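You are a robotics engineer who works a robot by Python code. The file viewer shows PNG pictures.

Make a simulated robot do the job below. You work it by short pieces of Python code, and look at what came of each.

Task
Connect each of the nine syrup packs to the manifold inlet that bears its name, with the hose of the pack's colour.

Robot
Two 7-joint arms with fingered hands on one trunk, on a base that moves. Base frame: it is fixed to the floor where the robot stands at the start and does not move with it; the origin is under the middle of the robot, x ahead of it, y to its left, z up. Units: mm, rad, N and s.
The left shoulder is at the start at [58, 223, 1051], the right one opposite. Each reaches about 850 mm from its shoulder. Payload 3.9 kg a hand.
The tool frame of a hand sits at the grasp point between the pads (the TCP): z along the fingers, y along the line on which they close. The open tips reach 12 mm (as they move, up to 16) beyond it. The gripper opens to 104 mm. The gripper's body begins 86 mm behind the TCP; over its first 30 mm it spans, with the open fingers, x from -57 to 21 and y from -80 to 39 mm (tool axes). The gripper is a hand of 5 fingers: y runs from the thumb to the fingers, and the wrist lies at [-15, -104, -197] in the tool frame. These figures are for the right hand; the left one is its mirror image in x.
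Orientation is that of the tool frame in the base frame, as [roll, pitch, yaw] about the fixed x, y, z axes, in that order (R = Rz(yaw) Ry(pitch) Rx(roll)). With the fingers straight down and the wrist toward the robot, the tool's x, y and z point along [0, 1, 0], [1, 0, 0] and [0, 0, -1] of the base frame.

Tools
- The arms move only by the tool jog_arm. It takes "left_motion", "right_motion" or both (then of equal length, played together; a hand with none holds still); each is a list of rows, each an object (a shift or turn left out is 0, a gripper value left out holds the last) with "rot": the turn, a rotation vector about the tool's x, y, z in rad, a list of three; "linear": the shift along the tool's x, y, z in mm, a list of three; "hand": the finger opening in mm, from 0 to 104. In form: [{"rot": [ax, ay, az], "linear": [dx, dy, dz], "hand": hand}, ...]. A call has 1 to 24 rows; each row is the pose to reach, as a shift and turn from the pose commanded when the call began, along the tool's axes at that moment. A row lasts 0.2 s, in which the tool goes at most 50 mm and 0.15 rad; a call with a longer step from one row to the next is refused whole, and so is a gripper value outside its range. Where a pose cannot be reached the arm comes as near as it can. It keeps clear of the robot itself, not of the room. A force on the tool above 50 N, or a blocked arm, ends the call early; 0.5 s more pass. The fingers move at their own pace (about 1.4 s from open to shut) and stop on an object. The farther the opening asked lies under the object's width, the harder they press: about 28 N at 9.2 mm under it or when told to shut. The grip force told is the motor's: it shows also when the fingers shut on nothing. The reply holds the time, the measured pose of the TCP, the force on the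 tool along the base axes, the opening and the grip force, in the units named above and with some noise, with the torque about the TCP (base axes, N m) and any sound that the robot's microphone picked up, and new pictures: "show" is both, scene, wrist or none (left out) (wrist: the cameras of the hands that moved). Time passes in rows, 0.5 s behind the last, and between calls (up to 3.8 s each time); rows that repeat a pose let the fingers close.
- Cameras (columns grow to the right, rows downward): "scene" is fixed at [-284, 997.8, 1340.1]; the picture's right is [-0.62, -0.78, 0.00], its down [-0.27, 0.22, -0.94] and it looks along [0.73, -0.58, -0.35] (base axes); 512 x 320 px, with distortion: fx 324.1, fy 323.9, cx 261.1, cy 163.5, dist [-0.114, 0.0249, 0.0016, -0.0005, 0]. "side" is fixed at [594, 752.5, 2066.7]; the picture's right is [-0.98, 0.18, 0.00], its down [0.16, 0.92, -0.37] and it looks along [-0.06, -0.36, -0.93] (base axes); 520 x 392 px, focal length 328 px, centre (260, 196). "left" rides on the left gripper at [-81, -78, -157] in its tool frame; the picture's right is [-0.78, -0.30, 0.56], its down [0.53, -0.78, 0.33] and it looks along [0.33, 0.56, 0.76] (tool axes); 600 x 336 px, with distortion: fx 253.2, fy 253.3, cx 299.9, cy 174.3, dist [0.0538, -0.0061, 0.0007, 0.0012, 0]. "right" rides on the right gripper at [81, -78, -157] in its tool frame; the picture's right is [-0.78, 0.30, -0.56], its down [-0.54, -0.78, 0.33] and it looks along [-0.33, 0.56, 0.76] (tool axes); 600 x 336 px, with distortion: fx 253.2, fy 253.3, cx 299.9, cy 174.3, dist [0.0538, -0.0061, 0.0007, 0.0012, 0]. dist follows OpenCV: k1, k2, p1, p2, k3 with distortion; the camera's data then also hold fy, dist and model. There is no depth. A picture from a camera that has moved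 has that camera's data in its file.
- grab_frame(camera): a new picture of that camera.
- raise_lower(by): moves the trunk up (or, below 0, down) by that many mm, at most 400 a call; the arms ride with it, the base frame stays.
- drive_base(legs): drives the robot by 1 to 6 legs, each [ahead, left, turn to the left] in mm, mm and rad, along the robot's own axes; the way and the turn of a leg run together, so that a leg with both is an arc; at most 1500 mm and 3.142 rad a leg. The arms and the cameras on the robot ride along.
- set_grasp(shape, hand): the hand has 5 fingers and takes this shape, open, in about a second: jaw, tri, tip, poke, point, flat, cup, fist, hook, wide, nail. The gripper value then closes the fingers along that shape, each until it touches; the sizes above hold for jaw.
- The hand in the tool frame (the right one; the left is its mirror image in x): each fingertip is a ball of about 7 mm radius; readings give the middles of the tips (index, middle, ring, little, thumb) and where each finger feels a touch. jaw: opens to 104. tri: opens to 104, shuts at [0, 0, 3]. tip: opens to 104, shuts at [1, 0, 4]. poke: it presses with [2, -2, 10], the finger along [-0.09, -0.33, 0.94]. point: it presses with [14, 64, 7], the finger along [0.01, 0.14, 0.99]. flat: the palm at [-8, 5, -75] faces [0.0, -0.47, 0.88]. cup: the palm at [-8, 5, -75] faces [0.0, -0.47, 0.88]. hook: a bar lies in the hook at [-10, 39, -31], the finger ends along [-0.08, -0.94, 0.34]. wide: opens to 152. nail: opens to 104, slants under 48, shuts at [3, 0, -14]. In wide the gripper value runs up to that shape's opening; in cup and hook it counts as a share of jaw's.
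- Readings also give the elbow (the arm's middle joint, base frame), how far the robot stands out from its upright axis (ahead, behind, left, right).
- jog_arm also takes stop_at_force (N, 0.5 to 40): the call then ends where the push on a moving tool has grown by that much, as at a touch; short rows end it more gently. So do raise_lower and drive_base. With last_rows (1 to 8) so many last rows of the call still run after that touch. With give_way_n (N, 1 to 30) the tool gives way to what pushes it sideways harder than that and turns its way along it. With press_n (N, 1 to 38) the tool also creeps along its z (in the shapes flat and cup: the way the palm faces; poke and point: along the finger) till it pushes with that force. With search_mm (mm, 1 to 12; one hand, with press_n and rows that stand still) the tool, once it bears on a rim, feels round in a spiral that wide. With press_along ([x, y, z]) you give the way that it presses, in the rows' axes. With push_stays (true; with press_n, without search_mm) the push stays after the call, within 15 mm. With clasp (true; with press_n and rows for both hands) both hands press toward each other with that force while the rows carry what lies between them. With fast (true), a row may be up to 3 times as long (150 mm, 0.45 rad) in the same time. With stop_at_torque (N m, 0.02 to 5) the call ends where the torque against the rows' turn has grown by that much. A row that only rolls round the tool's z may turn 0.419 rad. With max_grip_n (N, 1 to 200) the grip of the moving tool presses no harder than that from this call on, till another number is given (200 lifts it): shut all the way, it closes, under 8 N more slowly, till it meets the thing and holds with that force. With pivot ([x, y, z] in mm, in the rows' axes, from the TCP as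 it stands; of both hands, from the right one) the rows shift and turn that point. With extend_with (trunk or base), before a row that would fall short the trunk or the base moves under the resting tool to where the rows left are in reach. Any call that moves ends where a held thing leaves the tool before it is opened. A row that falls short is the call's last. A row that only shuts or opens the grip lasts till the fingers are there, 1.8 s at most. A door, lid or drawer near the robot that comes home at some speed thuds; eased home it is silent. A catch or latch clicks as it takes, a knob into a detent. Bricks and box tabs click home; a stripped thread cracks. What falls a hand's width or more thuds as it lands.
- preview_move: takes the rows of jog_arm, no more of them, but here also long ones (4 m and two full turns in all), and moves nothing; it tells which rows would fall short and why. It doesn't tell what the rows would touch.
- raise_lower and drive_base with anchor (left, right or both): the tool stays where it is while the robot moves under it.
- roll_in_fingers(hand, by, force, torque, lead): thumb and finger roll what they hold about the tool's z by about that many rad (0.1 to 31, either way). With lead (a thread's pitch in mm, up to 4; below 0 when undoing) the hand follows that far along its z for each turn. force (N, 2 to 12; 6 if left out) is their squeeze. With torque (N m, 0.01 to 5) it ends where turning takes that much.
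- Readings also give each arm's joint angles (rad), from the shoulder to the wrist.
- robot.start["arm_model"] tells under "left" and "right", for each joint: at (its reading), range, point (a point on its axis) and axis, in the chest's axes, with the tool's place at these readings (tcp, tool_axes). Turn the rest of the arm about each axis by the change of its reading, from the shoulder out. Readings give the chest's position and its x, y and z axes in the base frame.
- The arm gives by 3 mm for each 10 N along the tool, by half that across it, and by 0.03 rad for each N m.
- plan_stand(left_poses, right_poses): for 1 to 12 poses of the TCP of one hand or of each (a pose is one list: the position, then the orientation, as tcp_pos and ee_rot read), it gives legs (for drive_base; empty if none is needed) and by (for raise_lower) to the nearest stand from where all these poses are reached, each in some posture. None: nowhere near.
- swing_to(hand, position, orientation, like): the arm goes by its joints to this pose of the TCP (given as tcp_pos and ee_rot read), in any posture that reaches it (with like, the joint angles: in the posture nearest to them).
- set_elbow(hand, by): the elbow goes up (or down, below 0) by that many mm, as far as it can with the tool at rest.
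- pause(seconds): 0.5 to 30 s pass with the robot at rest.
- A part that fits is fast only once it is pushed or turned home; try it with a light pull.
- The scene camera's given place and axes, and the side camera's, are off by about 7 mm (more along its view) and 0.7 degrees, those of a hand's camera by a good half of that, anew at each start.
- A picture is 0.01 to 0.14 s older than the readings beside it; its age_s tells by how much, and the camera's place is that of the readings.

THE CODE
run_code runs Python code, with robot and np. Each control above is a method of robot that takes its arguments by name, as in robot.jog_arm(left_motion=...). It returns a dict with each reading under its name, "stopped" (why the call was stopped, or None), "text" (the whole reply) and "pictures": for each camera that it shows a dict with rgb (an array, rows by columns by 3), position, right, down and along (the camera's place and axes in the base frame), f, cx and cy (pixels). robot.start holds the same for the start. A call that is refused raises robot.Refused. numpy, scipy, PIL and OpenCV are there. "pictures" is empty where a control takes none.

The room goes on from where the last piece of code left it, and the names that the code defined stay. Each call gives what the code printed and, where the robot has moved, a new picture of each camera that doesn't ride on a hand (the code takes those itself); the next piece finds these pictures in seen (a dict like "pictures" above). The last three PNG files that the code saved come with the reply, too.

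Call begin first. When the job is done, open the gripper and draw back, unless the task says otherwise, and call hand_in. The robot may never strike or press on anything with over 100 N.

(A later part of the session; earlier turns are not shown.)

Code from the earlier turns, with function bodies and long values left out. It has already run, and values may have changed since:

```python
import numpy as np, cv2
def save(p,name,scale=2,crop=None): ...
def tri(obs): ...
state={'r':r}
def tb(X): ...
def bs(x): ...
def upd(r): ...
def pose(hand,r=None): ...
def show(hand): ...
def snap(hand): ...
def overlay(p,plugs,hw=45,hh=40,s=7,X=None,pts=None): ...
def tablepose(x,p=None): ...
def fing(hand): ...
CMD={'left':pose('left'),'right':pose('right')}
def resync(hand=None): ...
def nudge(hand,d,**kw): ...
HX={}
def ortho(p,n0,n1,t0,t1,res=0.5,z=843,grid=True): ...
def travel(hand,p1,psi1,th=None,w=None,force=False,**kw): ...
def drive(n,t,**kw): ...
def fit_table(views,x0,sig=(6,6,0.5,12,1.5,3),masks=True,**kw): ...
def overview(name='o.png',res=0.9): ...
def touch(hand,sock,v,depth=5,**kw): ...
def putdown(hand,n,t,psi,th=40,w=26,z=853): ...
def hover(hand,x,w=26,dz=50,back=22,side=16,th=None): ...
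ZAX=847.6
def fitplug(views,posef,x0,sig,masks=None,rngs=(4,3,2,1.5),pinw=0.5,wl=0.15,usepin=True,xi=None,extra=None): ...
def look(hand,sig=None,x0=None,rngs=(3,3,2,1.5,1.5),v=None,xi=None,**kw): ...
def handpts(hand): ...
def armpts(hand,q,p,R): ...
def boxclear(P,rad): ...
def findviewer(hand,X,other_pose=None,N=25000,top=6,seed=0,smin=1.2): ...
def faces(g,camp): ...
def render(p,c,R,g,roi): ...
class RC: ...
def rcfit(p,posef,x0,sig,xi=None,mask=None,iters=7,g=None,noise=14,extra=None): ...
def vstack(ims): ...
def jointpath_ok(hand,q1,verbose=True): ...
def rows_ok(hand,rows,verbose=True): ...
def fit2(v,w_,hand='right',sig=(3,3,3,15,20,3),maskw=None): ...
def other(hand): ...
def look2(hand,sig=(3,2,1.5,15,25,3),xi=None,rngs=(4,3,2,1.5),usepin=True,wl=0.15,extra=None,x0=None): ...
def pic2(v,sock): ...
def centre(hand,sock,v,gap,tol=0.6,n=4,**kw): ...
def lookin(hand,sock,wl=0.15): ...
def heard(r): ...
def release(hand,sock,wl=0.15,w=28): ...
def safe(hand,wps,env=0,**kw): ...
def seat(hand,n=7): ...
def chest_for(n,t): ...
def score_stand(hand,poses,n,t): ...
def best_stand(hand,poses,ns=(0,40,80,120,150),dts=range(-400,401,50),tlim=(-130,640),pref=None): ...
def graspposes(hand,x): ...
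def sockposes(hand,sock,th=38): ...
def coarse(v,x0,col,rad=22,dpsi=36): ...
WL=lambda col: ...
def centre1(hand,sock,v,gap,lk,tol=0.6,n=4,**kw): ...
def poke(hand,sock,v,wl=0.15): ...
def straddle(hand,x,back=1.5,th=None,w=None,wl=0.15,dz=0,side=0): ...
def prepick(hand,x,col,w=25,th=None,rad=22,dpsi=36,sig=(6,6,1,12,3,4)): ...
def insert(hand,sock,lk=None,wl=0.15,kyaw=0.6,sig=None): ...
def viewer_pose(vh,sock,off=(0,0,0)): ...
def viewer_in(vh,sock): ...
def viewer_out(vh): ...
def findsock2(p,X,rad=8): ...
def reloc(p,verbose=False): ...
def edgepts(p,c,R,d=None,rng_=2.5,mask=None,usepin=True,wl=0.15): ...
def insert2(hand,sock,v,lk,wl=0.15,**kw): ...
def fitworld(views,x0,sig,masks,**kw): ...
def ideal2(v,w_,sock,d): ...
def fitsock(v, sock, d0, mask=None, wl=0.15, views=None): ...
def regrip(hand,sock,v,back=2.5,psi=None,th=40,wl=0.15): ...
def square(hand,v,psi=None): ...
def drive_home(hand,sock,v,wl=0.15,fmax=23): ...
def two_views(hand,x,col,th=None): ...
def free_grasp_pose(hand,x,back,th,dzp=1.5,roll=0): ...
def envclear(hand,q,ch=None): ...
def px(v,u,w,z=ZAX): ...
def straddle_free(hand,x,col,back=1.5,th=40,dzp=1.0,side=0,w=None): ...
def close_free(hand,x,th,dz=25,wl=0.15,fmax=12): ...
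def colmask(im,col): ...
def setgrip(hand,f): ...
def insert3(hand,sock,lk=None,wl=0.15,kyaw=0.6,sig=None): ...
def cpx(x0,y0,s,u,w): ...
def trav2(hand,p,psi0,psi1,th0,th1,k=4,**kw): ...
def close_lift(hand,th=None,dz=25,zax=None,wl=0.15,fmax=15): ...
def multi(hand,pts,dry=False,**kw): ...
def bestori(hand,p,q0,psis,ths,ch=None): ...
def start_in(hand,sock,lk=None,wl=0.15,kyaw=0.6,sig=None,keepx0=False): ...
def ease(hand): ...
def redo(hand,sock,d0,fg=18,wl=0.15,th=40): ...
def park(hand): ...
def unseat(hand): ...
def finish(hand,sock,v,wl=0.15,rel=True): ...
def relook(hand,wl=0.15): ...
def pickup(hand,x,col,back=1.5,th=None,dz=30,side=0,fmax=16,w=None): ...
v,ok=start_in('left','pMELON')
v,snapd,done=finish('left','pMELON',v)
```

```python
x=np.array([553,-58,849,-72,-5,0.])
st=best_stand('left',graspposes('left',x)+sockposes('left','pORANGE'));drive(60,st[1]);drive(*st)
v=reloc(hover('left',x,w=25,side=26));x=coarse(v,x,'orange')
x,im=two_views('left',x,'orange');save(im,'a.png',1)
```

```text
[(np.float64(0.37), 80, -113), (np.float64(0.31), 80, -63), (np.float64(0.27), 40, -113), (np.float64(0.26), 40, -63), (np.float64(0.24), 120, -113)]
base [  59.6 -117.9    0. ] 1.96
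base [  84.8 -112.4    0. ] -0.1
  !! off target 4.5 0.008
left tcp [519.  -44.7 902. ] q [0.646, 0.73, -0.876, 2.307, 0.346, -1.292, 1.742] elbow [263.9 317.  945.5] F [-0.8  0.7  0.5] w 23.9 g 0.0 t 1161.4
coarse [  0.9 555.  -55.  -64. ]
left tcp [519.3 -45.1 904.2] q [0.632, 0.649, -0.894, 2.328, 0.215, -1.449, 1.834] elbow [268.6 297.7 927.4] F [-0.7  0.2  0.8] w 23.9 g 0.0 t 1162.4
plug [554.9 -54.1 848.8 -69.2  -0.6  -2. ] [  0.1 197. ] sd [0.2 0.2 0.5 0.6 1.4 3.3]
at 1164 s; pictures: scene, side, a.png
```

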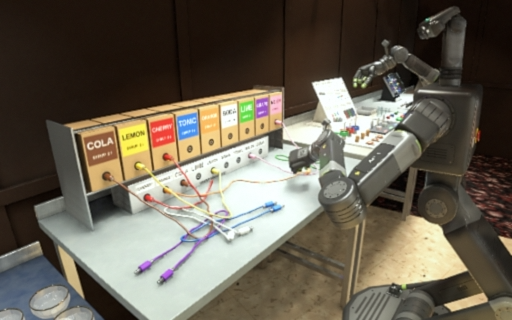

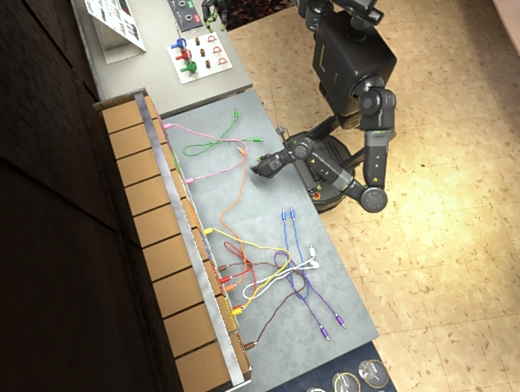

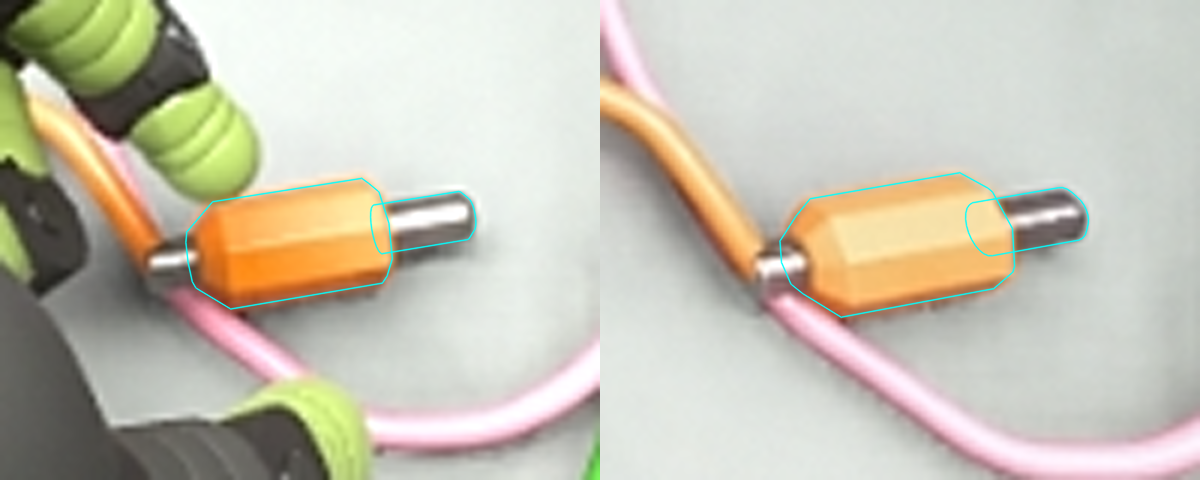

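```python
upd(robot.set_elbow(hand='left',by=110));resync('left');show('left')
def shove(hand,x,col,d,back=0,w=25):
    x,v,ok=straddle(hand,x,back=back,dz=4.5,w=w,wl=WL(col))
    if not ok: return x,v,False
    y=tb(CMD[hand][1][:,1]);s=np.sign(d)
    r=nudge(hand,y*(d+s*5),step=3,hold=2,stop_at_force=4);show(hand)
    nudge(hand,-y*s*4+[0,0,12],step=5,hold=2);v=reloc(snap(hand))
    x=x.copy();x[:2]+=y[:2]*d*0.9;x=coarse(v,x,col,rad=12,dpsi=28);x,E=fit_table([v],x,wl=WL(col));return x,v,True
x[2]=ZAX+0.5
x,v,ok=shove('left',x,'orange',12,back=2);save(overlay(v,[tablepose(x)],70,50,6),'b.png',1)
```

```text
left tcp [534.4  44.9 901.4] q [1.229, 1.119, -1.543, 2.314, 0.347, -1.025, 2.225] elbow [ 260.4  394.8 1089.1] F [-0.2  0.1 -0.7] w 23.9 g 0.1 t 1166.1
plug [554.6 -54.4 848.  -69.7  -1.7  -2.4] [  0.2 110. ] sd [0.2 0.2 0.3 0.8 1.6 1.9]
corr [  1.1  -0.7 -15.4]
left tcp [552.3 -50.6 857.6] q [1.169, 0.801, -1.585, 2.133, 0.241, -1.063, 2.25] elbow [ 325.8  332.2 1042.4] F [-0.1 -0.1  1. ] w 23.9 g 0.1 t 1171.6
t 1171.6 w 23.9 g 0.1 idx [-0.2, 19.9, 4.2] th [0.5, -21.0, 3.4] touch None
left tcp [568.9 -46.3 858.4] q [1.182, 0.799, -1.573, 2.079, 0.272, -1.016, 2.22] elbow [ 329.3  331.  1044.4] F [ 0.   0.1 -0.1] w 23.9 g 0.0 t 1173.4
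coarse [  0.6 568.8 -55.1 -69.7]
plug [568.5 -55.6 847.6 -66.8  -0.6  -0.1] [  0.2 110. ] sd [0.3 0.2 0.5 0.7 1.3 2.7]
at 1175 s; pictures: scene, side, b.png
```

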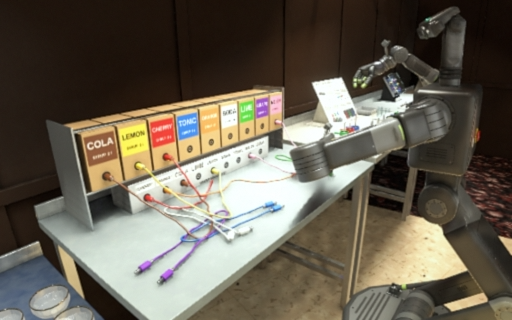

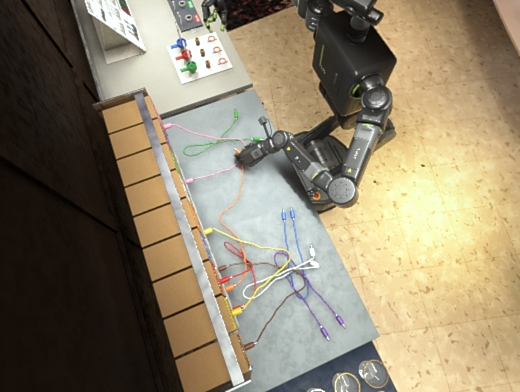

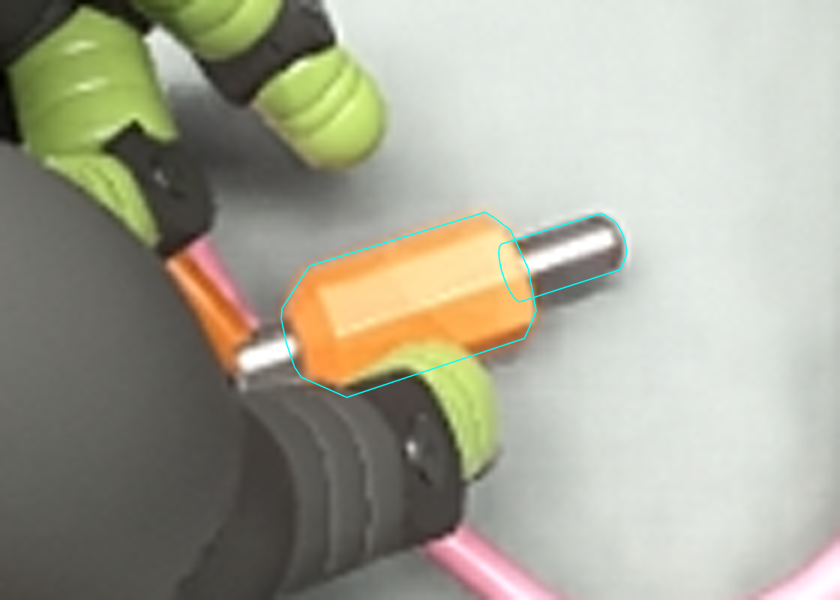

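```python
ok=pickup('left',x,'orange',th=38,back=1.0,dz=40);print(ok)
for n in (80,100):
    print(n,[round(float(score_stand('left',sockposes('left','pORANGE',th),n,t)),2) for th in (38,) for t in (-112,-60,0,50,100)])
```

```text
plug [569.1 -55.5 847.5 -66.6  -1.1   0.1] [  0.1 112. ] sd [0.2 0.2 0.3 0.8 1.6 1.9]
corr [  1.1  -0.4 -14.9]
left tcp [568.7 -52.8 853.4] q [1.203, 0.745, -1.604, 2.082, 0.262, -1.124, 2.274] elbow [ 341.6  319.5 1047.7] F [ 0.3  0.5 -0.7] w 23.9 g 0.0 t 1177.9
t 1177.9 w 23.9 g 0.0 idx [-0.2, 19.9, 4.2] th [0.5, -21.0, 3.4] touch None
seat z 852.4 F [0.4 0.2 0.3] [None, None, None, None, [5.6, -21.8, 10.8]]
unseat z 853.6 None
t 1182.0 w 6.6 g 16.0 idx [-0.5, 11.6, 6.0] th [1.3, -13.1, 3.0] touch [[-0.3, 8.8, 5.4], None, None, None, [2.3, -8.8, 3.8]]
tool z 853.7835908395072 tcp z 853.3
ns 2 inhand [-0.6  0.9 -3.5 -6.9  1.2  0. ] fit 0.1 76 | tip [578.  -81.  847.3] yaw -73.6 pitch -0.7
ns 2 inhand [-0.6  0.8 -3.5 -6.8  1.2  0. ] fit 0.09 76 | tip [578.  -81.  847.3] yaw -73.6 pitch -0.7
t 1183.8 w 6.1 g 15.2 idx [-0.5, 11.6, 6.0] th [7.1, -12.5, 3.3] touch [[0.5, 7.7, 4.8], None, None, None, [5.3, -7.7, 3.2]]
ns 3 inhand [ -2.8   0.7  -3.5 -16.6  -3.5   0.1] fit 0.1 86 | tip [571.9 -81.  883.8] yaw -83.2 pitch -5.5
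True
80 [0.47, 0.4, 0.33, 0.29, 0.26]
100 [0.43, 0.35, 0.27, 0.23, 0.2]
at 1184 s; pictures: scene, side, a.png
```

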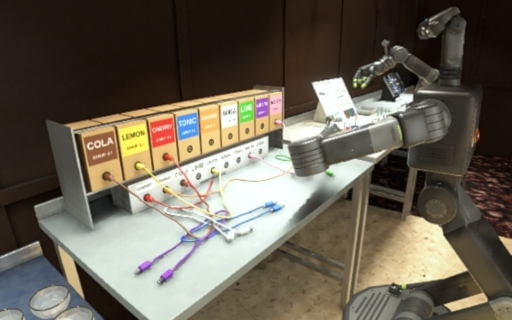

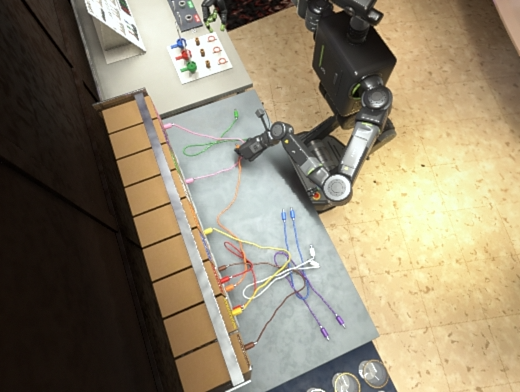

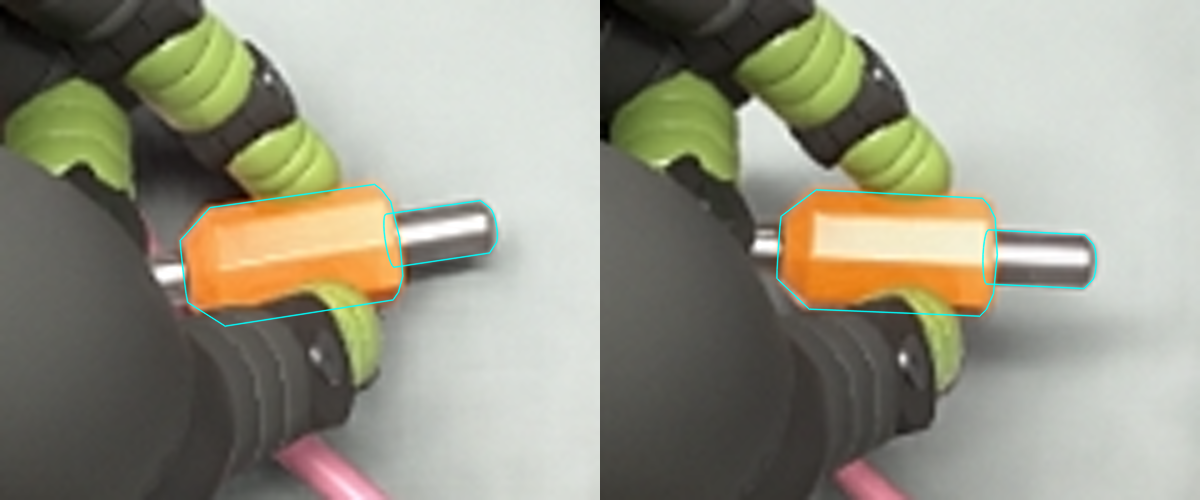

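```python
setgrip('left',8)
v=putdown('left',585,-55,-62,th=36,z=854,w=25)
v=reloc(snap('left'));x=coarse(v,np.array([585,-57,ZAX,-72,0,0.]),'orange');x,E=fit_table([v],x)
save(overlay(v,[tablepose(x)],80,60,6),'a.png',1)
```

```text
t 1184.7 w 5.8 g 8.8 idx [-0.5, 11.6, 6.0] th [3.4, -13.1, 3.5] touch [[-1.4, 7.5, 4.6], None, None, None, [2.5, -7.9, 2.4]]
STOPPED: stopped in row 11 (left hand): the force on the tool changed by as much as was asked; the commanded pose now lies on the row's line, as far along as the tool got
left tcp [584.1 -55.2 855.8] q [1.22, 0.681, -1.581, 2.028, 0.311, -1.223, 2.276] elbow [ 354.9  301.1 1043.8] F [-0.1 -0.2  1.1] w 6.7 g 8.5 t 1188.7
t 1188.7 w 6.7 g 8.5 idx [-0.5, 11.6, 6.0] th [5.3, -14.3, 3.5] touch [[-0.1, 8.2, 4.9], None, None, None, [5.0, -8.8, 3.8]]
t 1190.4 w 24.2 g 0.0 idx [0.1, 20.5, 3.8] th [-0.1, -21.0, 2.7] touch None
coarse [  0.8 586.5 -53.5 -68. ]
plug [585.7 -53.1 847.6 -70.4  -0.5   0.5] [  0.2 113. ] sd [0.2 0.1 0.5 0.7 1.3 2.9]
at 1192 s; pictures: scene, side, a.png
```

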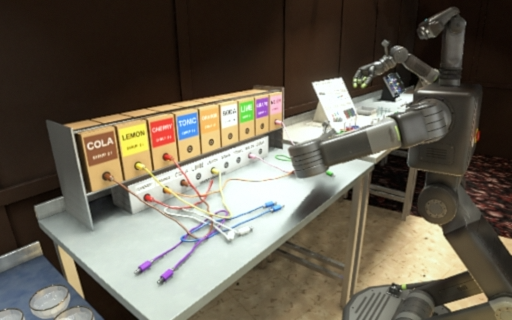

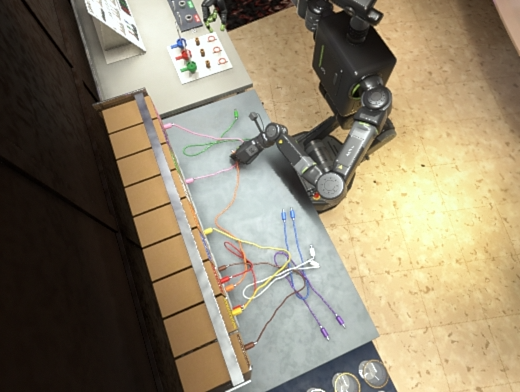

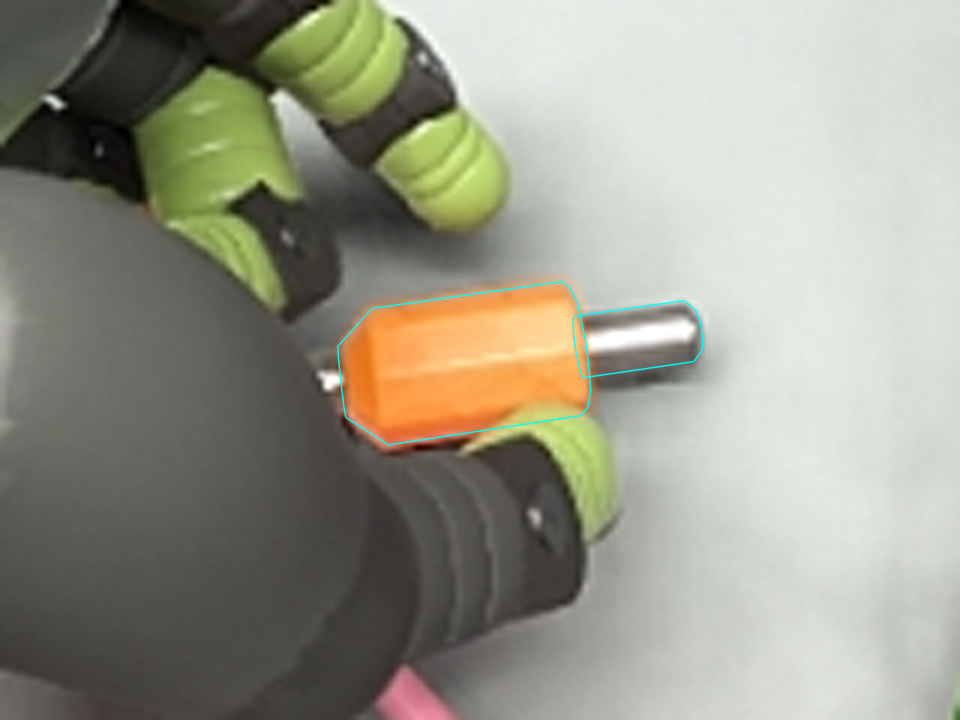

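```python
def pickup(hand,x,col,back=1.5,th=None,dz=30,side=0,fmax=16,w=None):
    x,v,ok=straddle(hand,x,back=back,th=th,wl=WL(col),side=side,w=w)
    if not ok and pose(hand)[0][2]>854: save(overlay(v,[tablepose(x)],70,50,6),'a.png',1);return False
    seat(hand,5)
    v0=close_lift(hand,th=th,zax=ZAX,dz=dz,fmax=fmax,wl=WL(col));v1=relook(hand,wl=WL(col))
    save(np.hstack([overlay(z,[z['plug']],60,50,5) for z in (v0,v1)]),'a.png',1)
    f=state['r'][hand+'_fingertips']
    return state['r'][hand+'_grasp_force']>4 and state['r'].get(hand+'_touch') is not None and abs(f[0][0]-f[4][0])<4
ok=pickup('left',x,'orange',th=38,back=1.5,dz=25);print(ok)
```

```text
plug [586.1 -54.1 847.6 -71.4  -0.8   0.4] [  0.1 113. ] sd [0.2 0.2 0.3 0.8 1.6 1.9]
corr [ -0.5  -0.5 -14.1]
left tcp [585.7 -49.7 851.7] q [1.216, 0.764, -1.587, 2.012, 0.332, -0.988, 2.157] elbow [ 339.4  321.6 1051.4] F [ 0.3  0.2 -0.8] w 24.4 g 0.1 t 1195.7
t 1195.7 w 24.4 g 0.1 idx [0.1, 20.5, 3.8] th [-0.1, -21.0, 2.7] touch None
seat z 851.3 F [ 0.2 -0.   1.2] [[4.5, 21.0, 11.2], None, None, None, [4.7, -22.3, 11.7]]
t 1198.3 w 6.1 g 13.1 idx [-1.3, 10.9, 4.9] th [-1.2, -14.8, 4.2] touch [[-0.9, 6.2, 4.8], None, None, None, [0.4, -10.7, 4.6]]
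tool z 852.1096635114886 tcp z 851.7
ns 3 inhand [ 2.9 -1.2 -1.7 -1.8  1.6  0. ] fit 0.08 85 | tip [593.  -82.  847.3] yaw -73.1 pitch -0.6
ns 3 inhand [ 2.9 -1.3 -1.6 -1.8  1.6  0. ] fit 0.09 85 | tip [592.9 -82.  847.4] yaw -73.1 pitch -0.6
t 1199.6 w 6.5 g 7.5 idx [-1.3, 10.9, 4.9] th [-2.6, -15.3, 3.4] touch [[-1.2, 7.2, 4.5], None, None, None, [-1.3, -10.5, 3.8]]
ns 3 inhand [ 2.9 -1.5 -1.5  3.   1.4 -0.1] fit 0.08 96 | tip [595.9 -80.5 872.6] yaw -68.2 pitch -0.8
True
at 1200 s; pictures: scene, side, a.png
```

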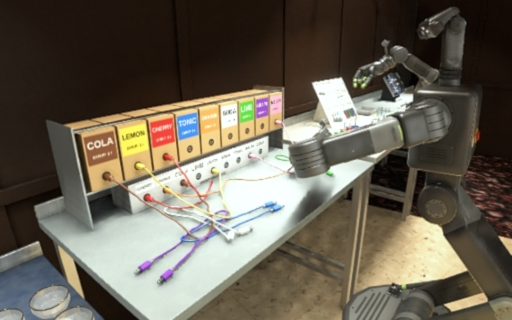

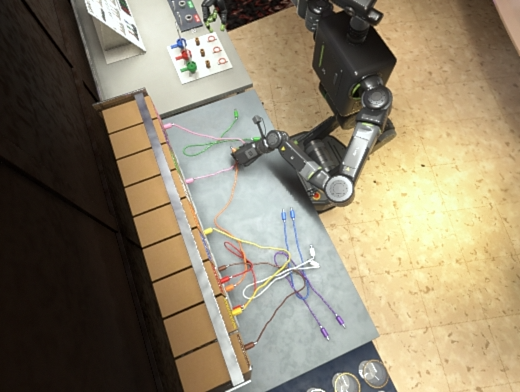

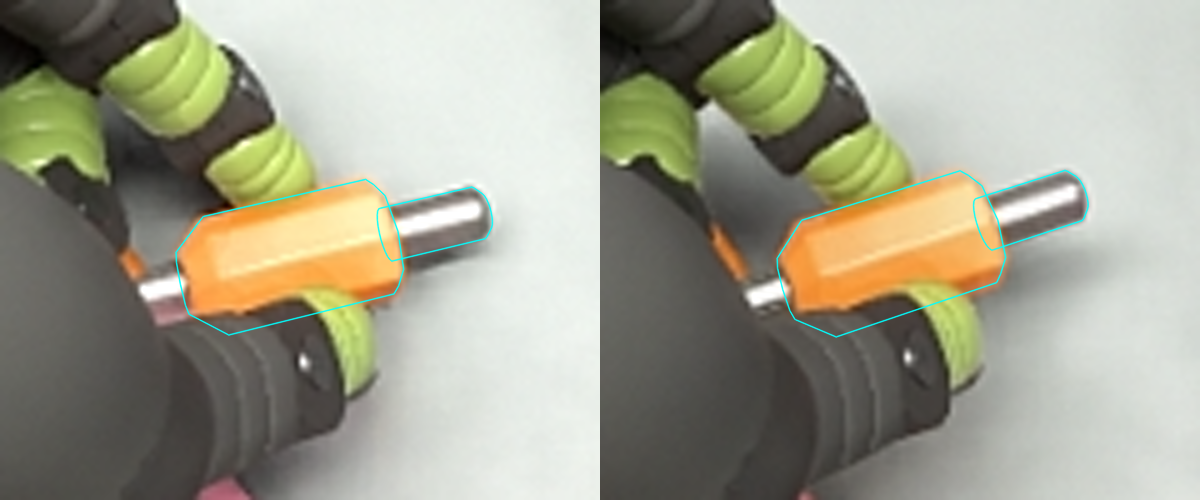

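```python
multi('left',[(570,-30,930,-70,40),(520,110,980,-75,40),(530,240,1000,-70,40),(640,240,1000,-30,40),(725,230,998,0,39)],step=14,hold=1);fing('left')
v=relook('left')
v,ok=start_in('left','pORANGE');print(ok)
```

```text
check: err 0.001 margin 0.22 minJ4 1.54 clear (105, 'rack') qend [1.55, 0.77, -1.48, 1.54, 0.61, -1.65, 2.52]
t 1210.2 w 8.3 g 7.1 idx [-0.5, 11.2, 3.1] th [0.5, -14.5, 2.8] touch [[-1.6, 6.4, 3.7], None, None, None, [0.4, -9.9, 3.2]]
ns 4 inhand [ 1.8 -1.8 -1.6 -1.3 -0.4  0.2] fit 0.09 96 | tip [757.2 228.  991.1] yaw -1.3 pitch -1.3
check: err 0.000 margin 0.39 minJ4 1.13 clear (37, 'rack') qend [1.57, 0.57, -1.49, 1.13, 0.6, -1.47, 2.43]
ns 2 inhand [ 2.4 -1.6 -1.6  0.6  1.1  0.1] fit 0.09 97 | tip [804.6 231.  993.8] yaw 1.2 pitch 1.7
  err [12.5 -2.1  0.5]
ns 2 inhand [ 1.9 -1.7 -1.6 -0.8  0.3  0.1] fit 0.07 88 | tip [812.4 228.4 993.6] yaw -0.2 pitch 0.7
  err [4.6 0.4 0.7]
ns 2 inhand [ 1.9 -1.7 -1.6 -0.9  0.2  0.1] fit 0.08 88 | tip [812.3 228.2 993.6] yaw -0.3 pitch 0.7
  err [4.7 0.7 0.7]
ns 2 inhand [ 1.9 -1.7 -1.6 -1.   0.3  0.1] fit 0.08 90 | tip [811.8 229.7 995.5] yaw -0.4 pitch 0.8
  err [ 5.2 -0.9 -1.2]
ns 2 inhand [ 1.9 -1.7 -1.6 -1.8  2.3  0.1] fit 0.09 93 | tip [812.2 228.  995.6] yaw -1.2 pitch 2.7
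left tcp [788.2 231.  996.9] q [1.548, 0.609, -1.466, 1.22, 0.574, -1.52, 2.449] elbow [ 388.6  285.4 1132. ] F [-1.7  0.5 -0.3] w 8.4 g 7.4 t 1216.8
ns 2 inhand [ 1.8 -1.7 -1.6 -1.   2.1  0.1] fit 0.12 56 | tip [820.6 228.9 994.4] yaw -0.4 pitch 2.5
tip err [-3.6 -0.  -0.1] centre err [25.6 -0.3  1.2]
True
at 1217 s; pictures: scene, side, a.png
```

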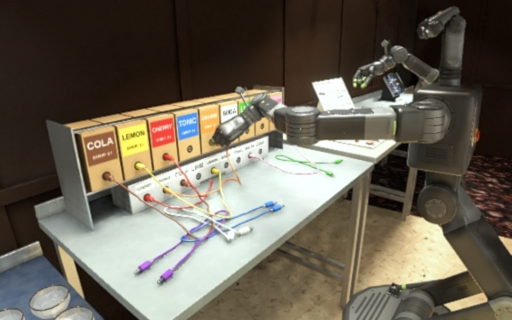

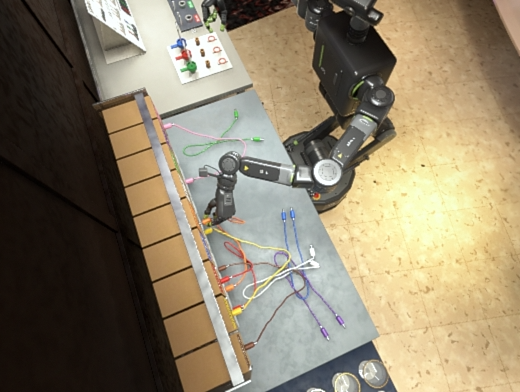

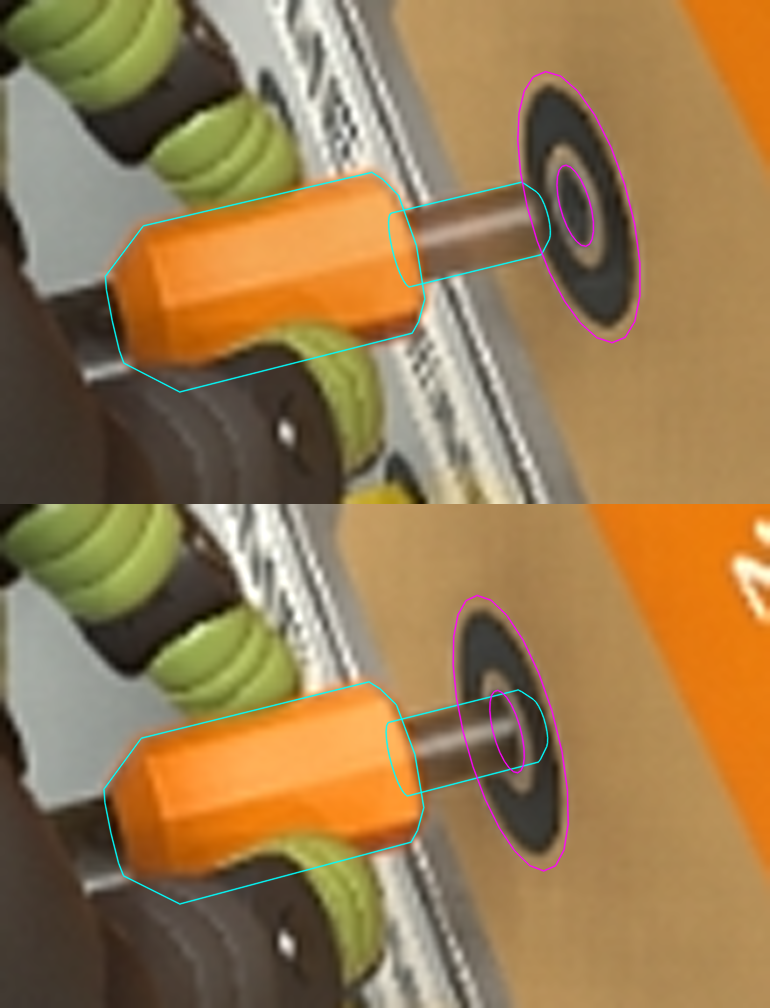

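```python
v,snapd,done=finish('left','pORANGE',v)
if done: park('left');overview('b.png')
```

```text
in: inhand [ 2.1 -0.7 -1.6 -5.1 -0.6  0.2] fit 0.17 53 centre err [23.4 -1.8 -0.1] yaw -4.2 pitch -0.1 F [-3.5  1.8  0.1] g 16.4
     tips x -2.2 0.1
  in: inhand [ 2.  -0.9 -1.5 -6.7  1.4  0.4] fit 0.15 53 centre err [22.9 -1.9  0.7] yaw -4.2 pitch 1.8 F [-3.3  1.3 -0.3] g 16.0
  in: inhand [ 2.9 -1.1 -1.5 -1.9  0.2  0. ] fit 0.22 55 centre err [19.1  0.3  0.2] yaw 0.7 pitch 0.5 F [-3.5  0.5 -0.6] g 16.3
     tips x -2.2 -1.1
  in: inhand [ 2.2 -1.2 -1.6 -3.1 -0.8  0.2] fit 0.2 54 centre err [18.5 -0.3 -0.2] yaw -0.6 pitch -0.5 F [-6.2  1.  -0.8] g 15.7
     tips x -2.2 -1.1
  in: inhand [ 1.7 -1.2 -1.6 -2.4 -0.3 -0. ] fit 0.14 53 centre err [17.8 -0.  -0.1] yaw 0.2 pitch -0.0 F [-8.5  0.4 -1.2] g 15.9
     tips x -2.2 -1.1
  !! off target 5.6 0.005
  in: inhand [ 1.  -1.1 -1.7 -2.1 -1.6  0. ] fit 0.18 52 centre err [16.7  0.2 -0.5] yaw 0.8 pitch -1.3 F [-12.    1.1  -0.3] g 16.2
     tips x -1.2 -0.3
  >> heard: snap
  !! off target 3.5 0.002
  in: inhand [ 1.6 -1.1 -1.7 -0.4 -2.5 -0.5] fit 0.14 53 centre err [13.2  0.7 -0.5] yaw 2.3 pitch -2.2 F [-9.1  0.2 -0.4] g 16.0
     tips x -1.6 -1.0
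snap True
  in: inhand [ 2.4 -2.3 -1.6 -0.2  1.8 -0.1] fit 0.11 56 centre err [13.5  0.8  0.6] yaw 2.6 pitch 2.2 F [2.9 0.4 0.4] g 16.4
pull test [2.9 0.4 0.4] held
t 1235.4 w 29.7 g 0.2 idx [-0.5, 21.7, 4.1] th [0.6, -22.2, 3.1] touch None
done True
at 1242 s; pictures: scene, side, a.png, b.png
```

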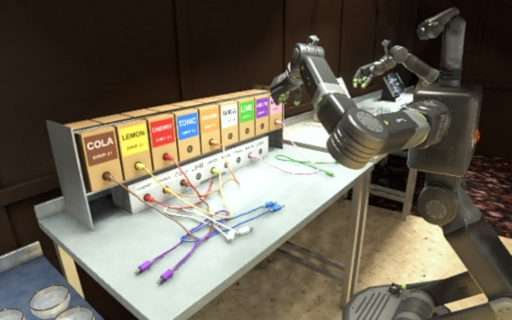

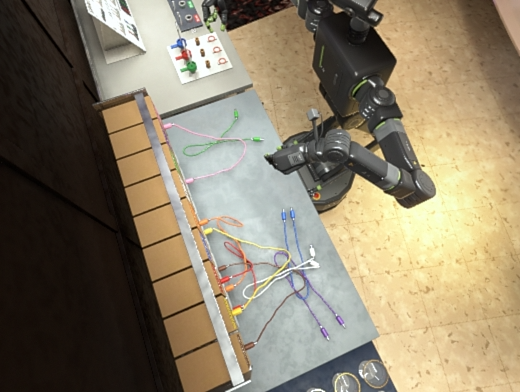

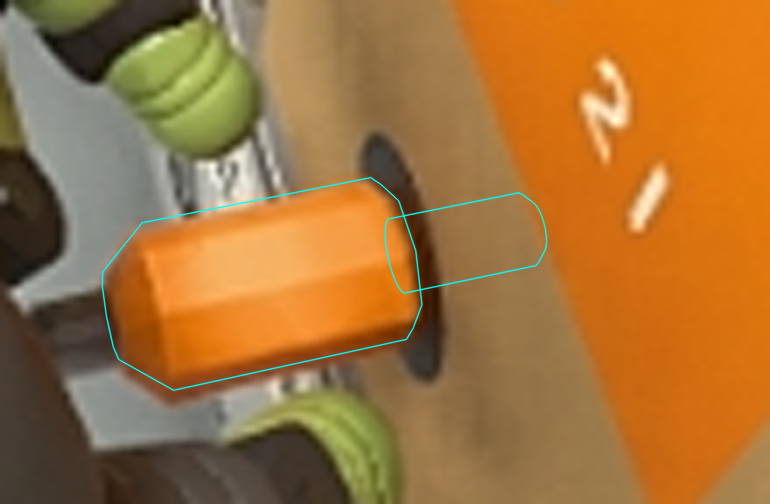

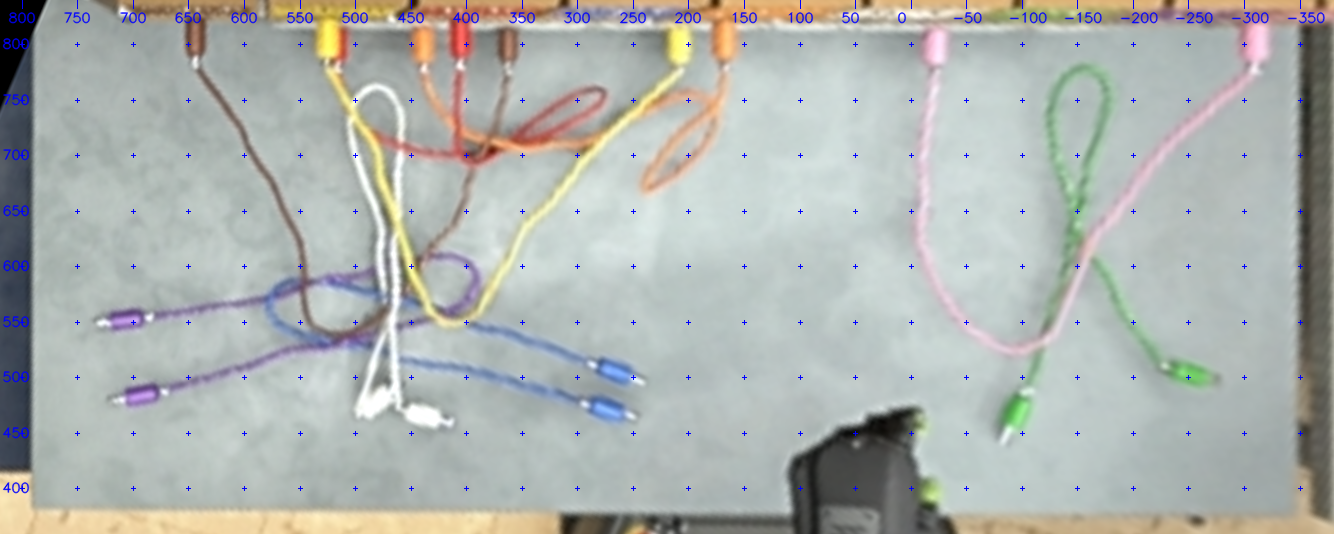

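```python
drive(60,300)
travel('left',bs([490,600,1000]),-95,th=20,hold=2);v1=reloc(snap('left'));save(v1,'a.png',2.5)
o=ortho(v1,420,800,250,760,0.4);save(o,'b.png',1)
```

```text
base [ 55.1 304.1   0. ] 0.19
at 1247 s; pictures: scene, side, a.png, b.png
```

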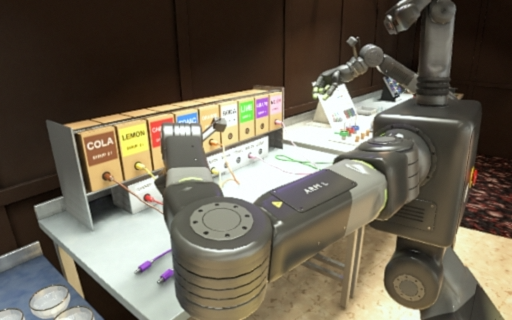

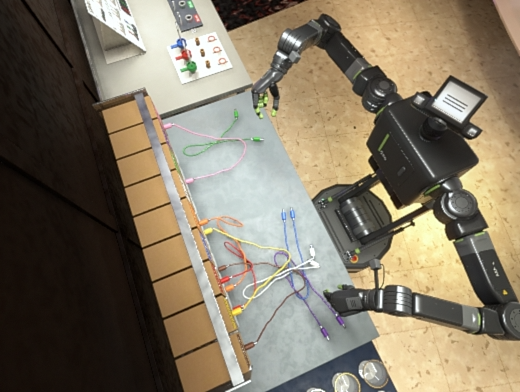

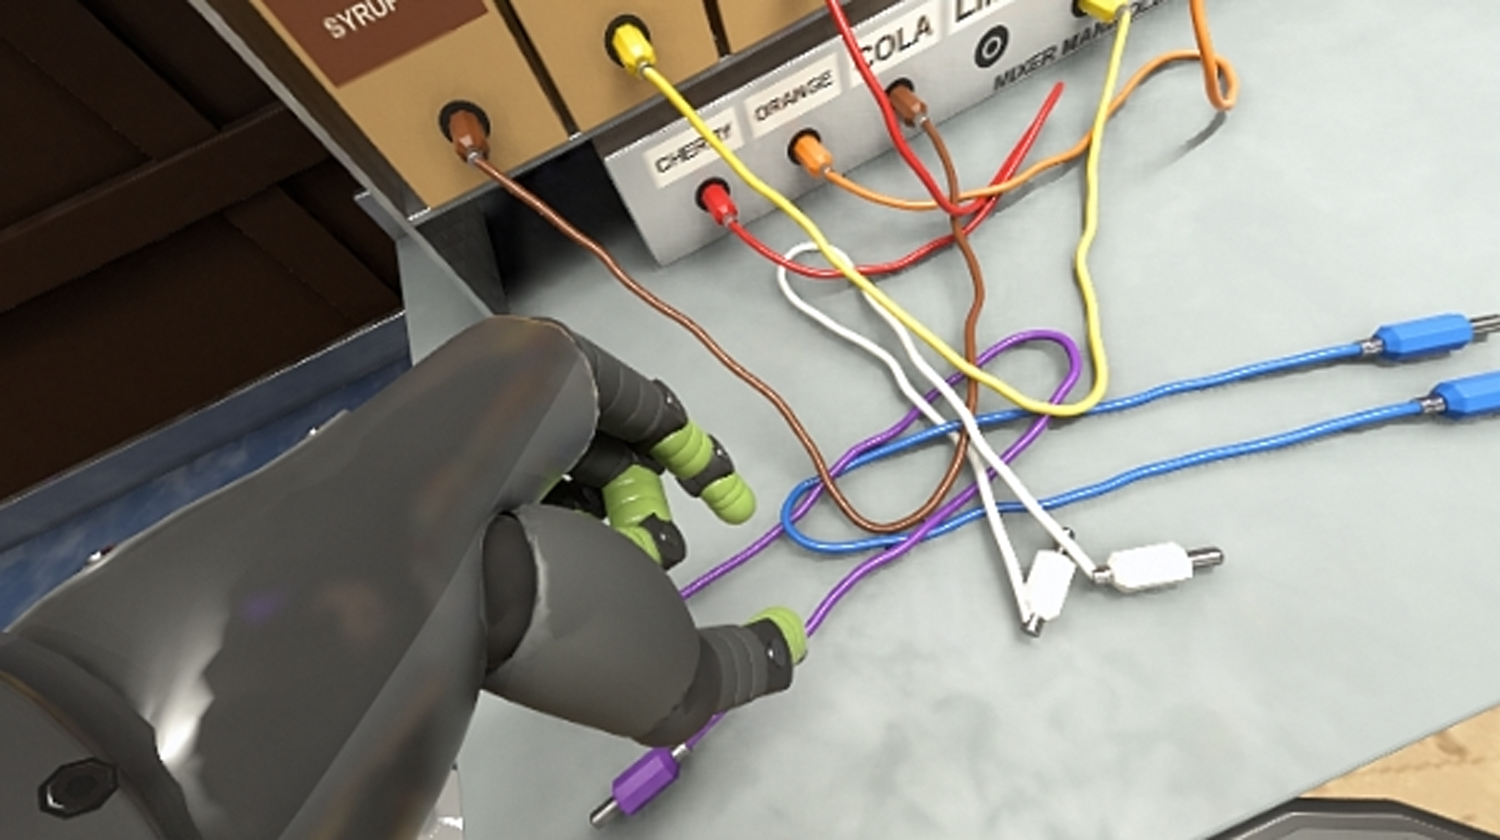

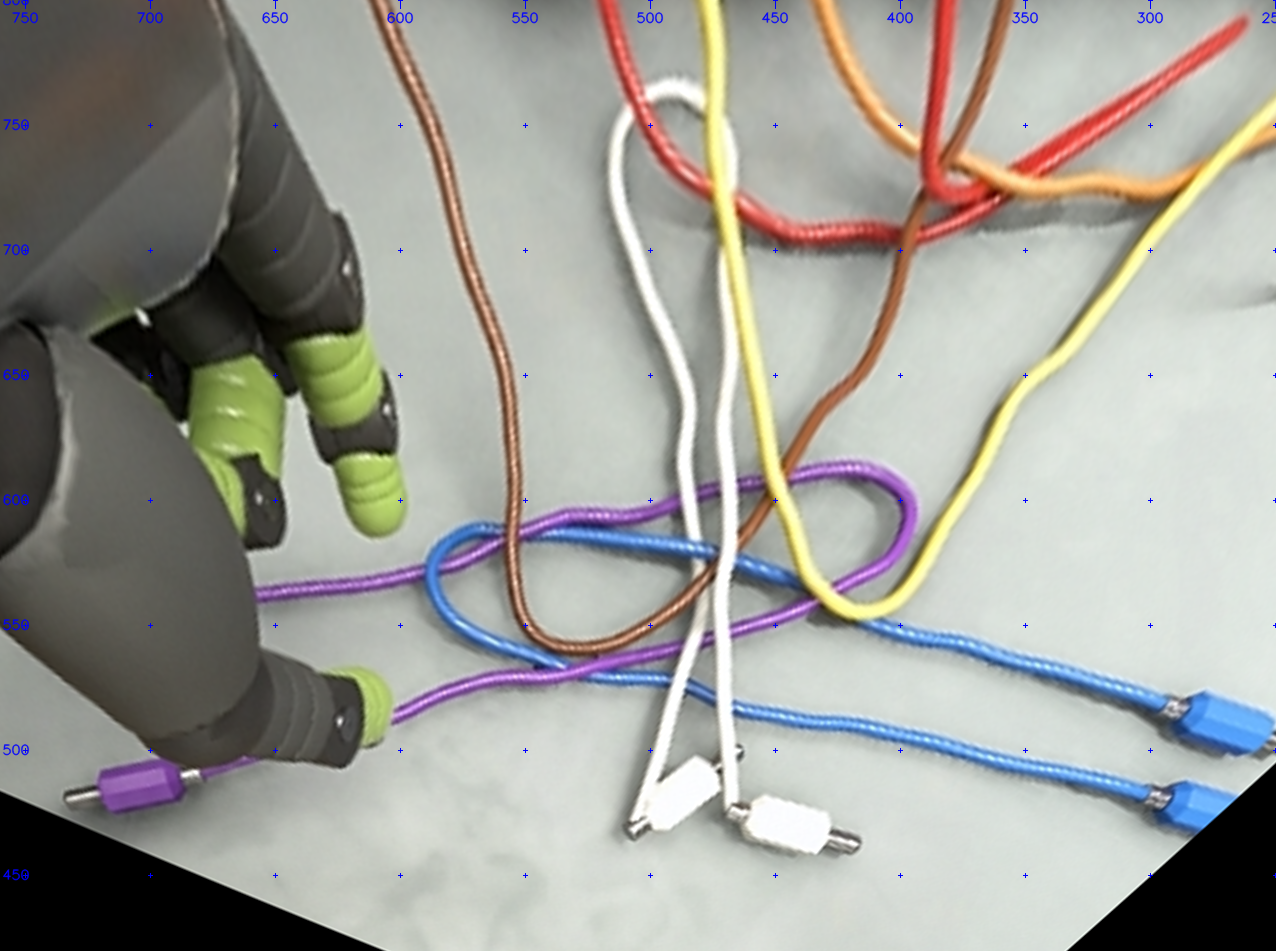

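```python
travel('left',bs([600,420,960]),-50,th=35,hold=2);v2=reloc(snap('left'));save(v2,'a.png',2)
travel('left',bs([640,400,920]),-75,th=45,hold=2);v3=reloc(snap('left'));save(v3,'b.png',2)
```

```text
at 1251 s; pictures: scene, side, a.png, b.png
```

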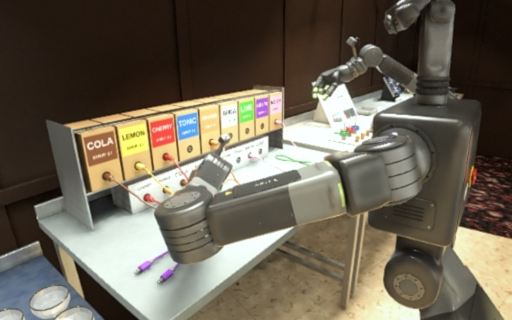

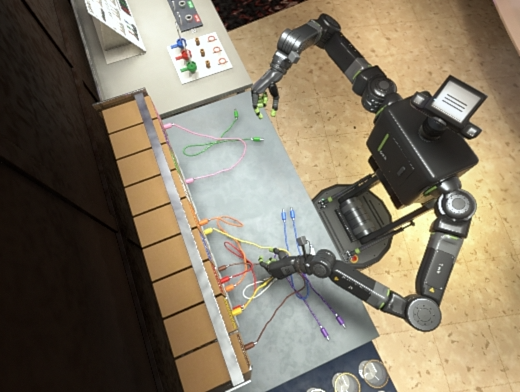

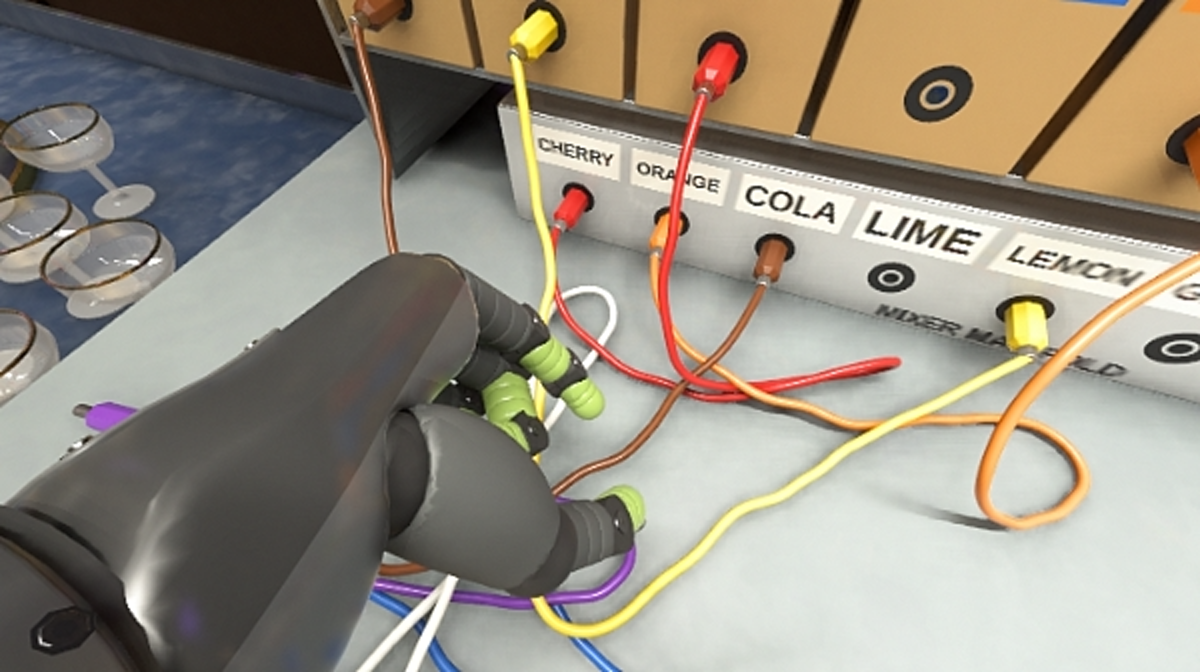

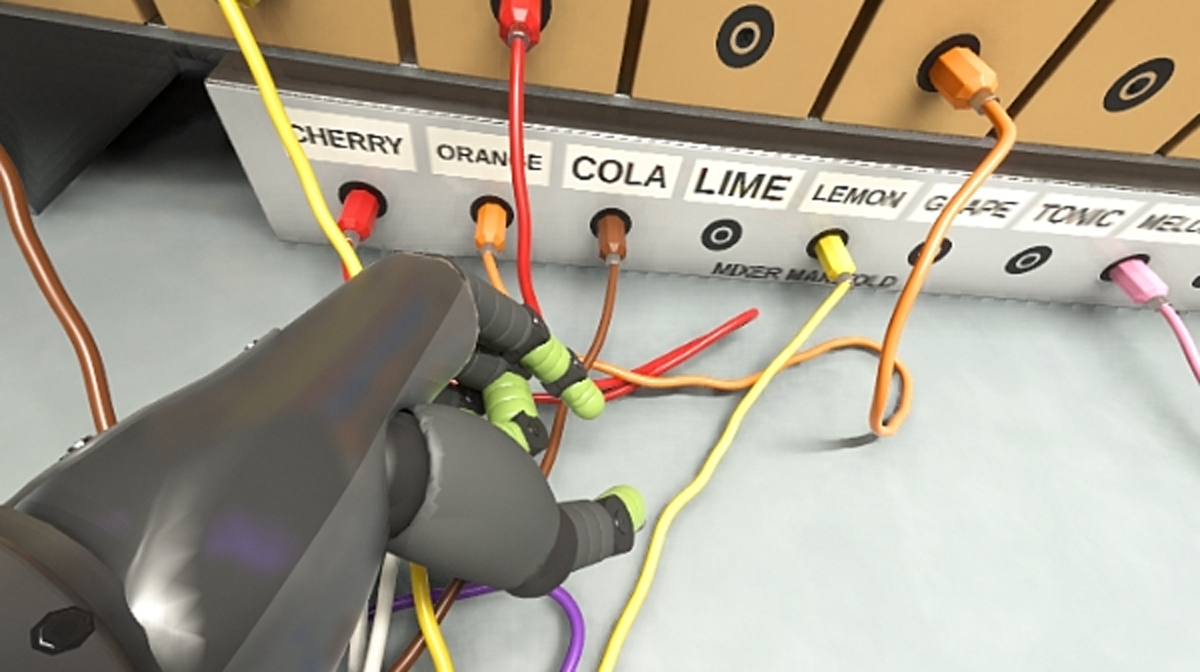

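```python
X,e=tri([(v2,(449,181)),(v3,(378.5,156.5))]);print('red tip',tb(X),e)
X,e=tri([(v2,(503,263)),(v3,(442,217))]);print('orange low',tb(X),e)
multi('left',[(590,400,970,-75,42),(520,480,1060,-80,40)],step=25);park('left')
x=np.array([508,-238,ZAX,-100,0,0.])
st=best_stand('left',graspposes('left',x),ns=(0,40,75),tlim=(-300,640));drive(*st)
x,v=prepick('left',[508,-238,-100],'green')
save(overlay(v,[tablepose(x)],80,60,6),'a.png',1)
```

```text
red tip [753.6 291.6 874. ] [0.1, 0.1]
orange low [682.3 230.4 859.3] [0.6, 0.6]
check: err 0.000 margin 0.31 minJ4 1.90 clear (156, 'table') qend [1.58, 1.25, -1.32, 2.2, 1.26, -0.92, 1.48]
[(np.float64(0.45), 40, -35), (np.float64(0.46), 75, -35), (np.float64(0.42), 0, -35), (np.float64(0.6), 40, -85), (np.float64(0.62), 75, -85)]
base [ 39.9 -39.8   0. ] 0.24
left tcp [ 496.2 -211.2  903.5] q [1.299, 0.237, -1.522, 1.747, 0.62, -0.885, 1.787] elbow [ 371.9  248.1 1042.3] F [ 0.6 -0.  -0.2] w 26.5 g 0.0 t 1263.1
coarse [   0.9  511.  -242.5 -104. ]
plug [ 511.1 -241.1  847.5 -105.     0.     0.3] [ 0.1 95. ] sd [0.3 0.4 0.9 1.1 2.2 3.6]
at 1263 s; pictures: scene, side, a.png
```

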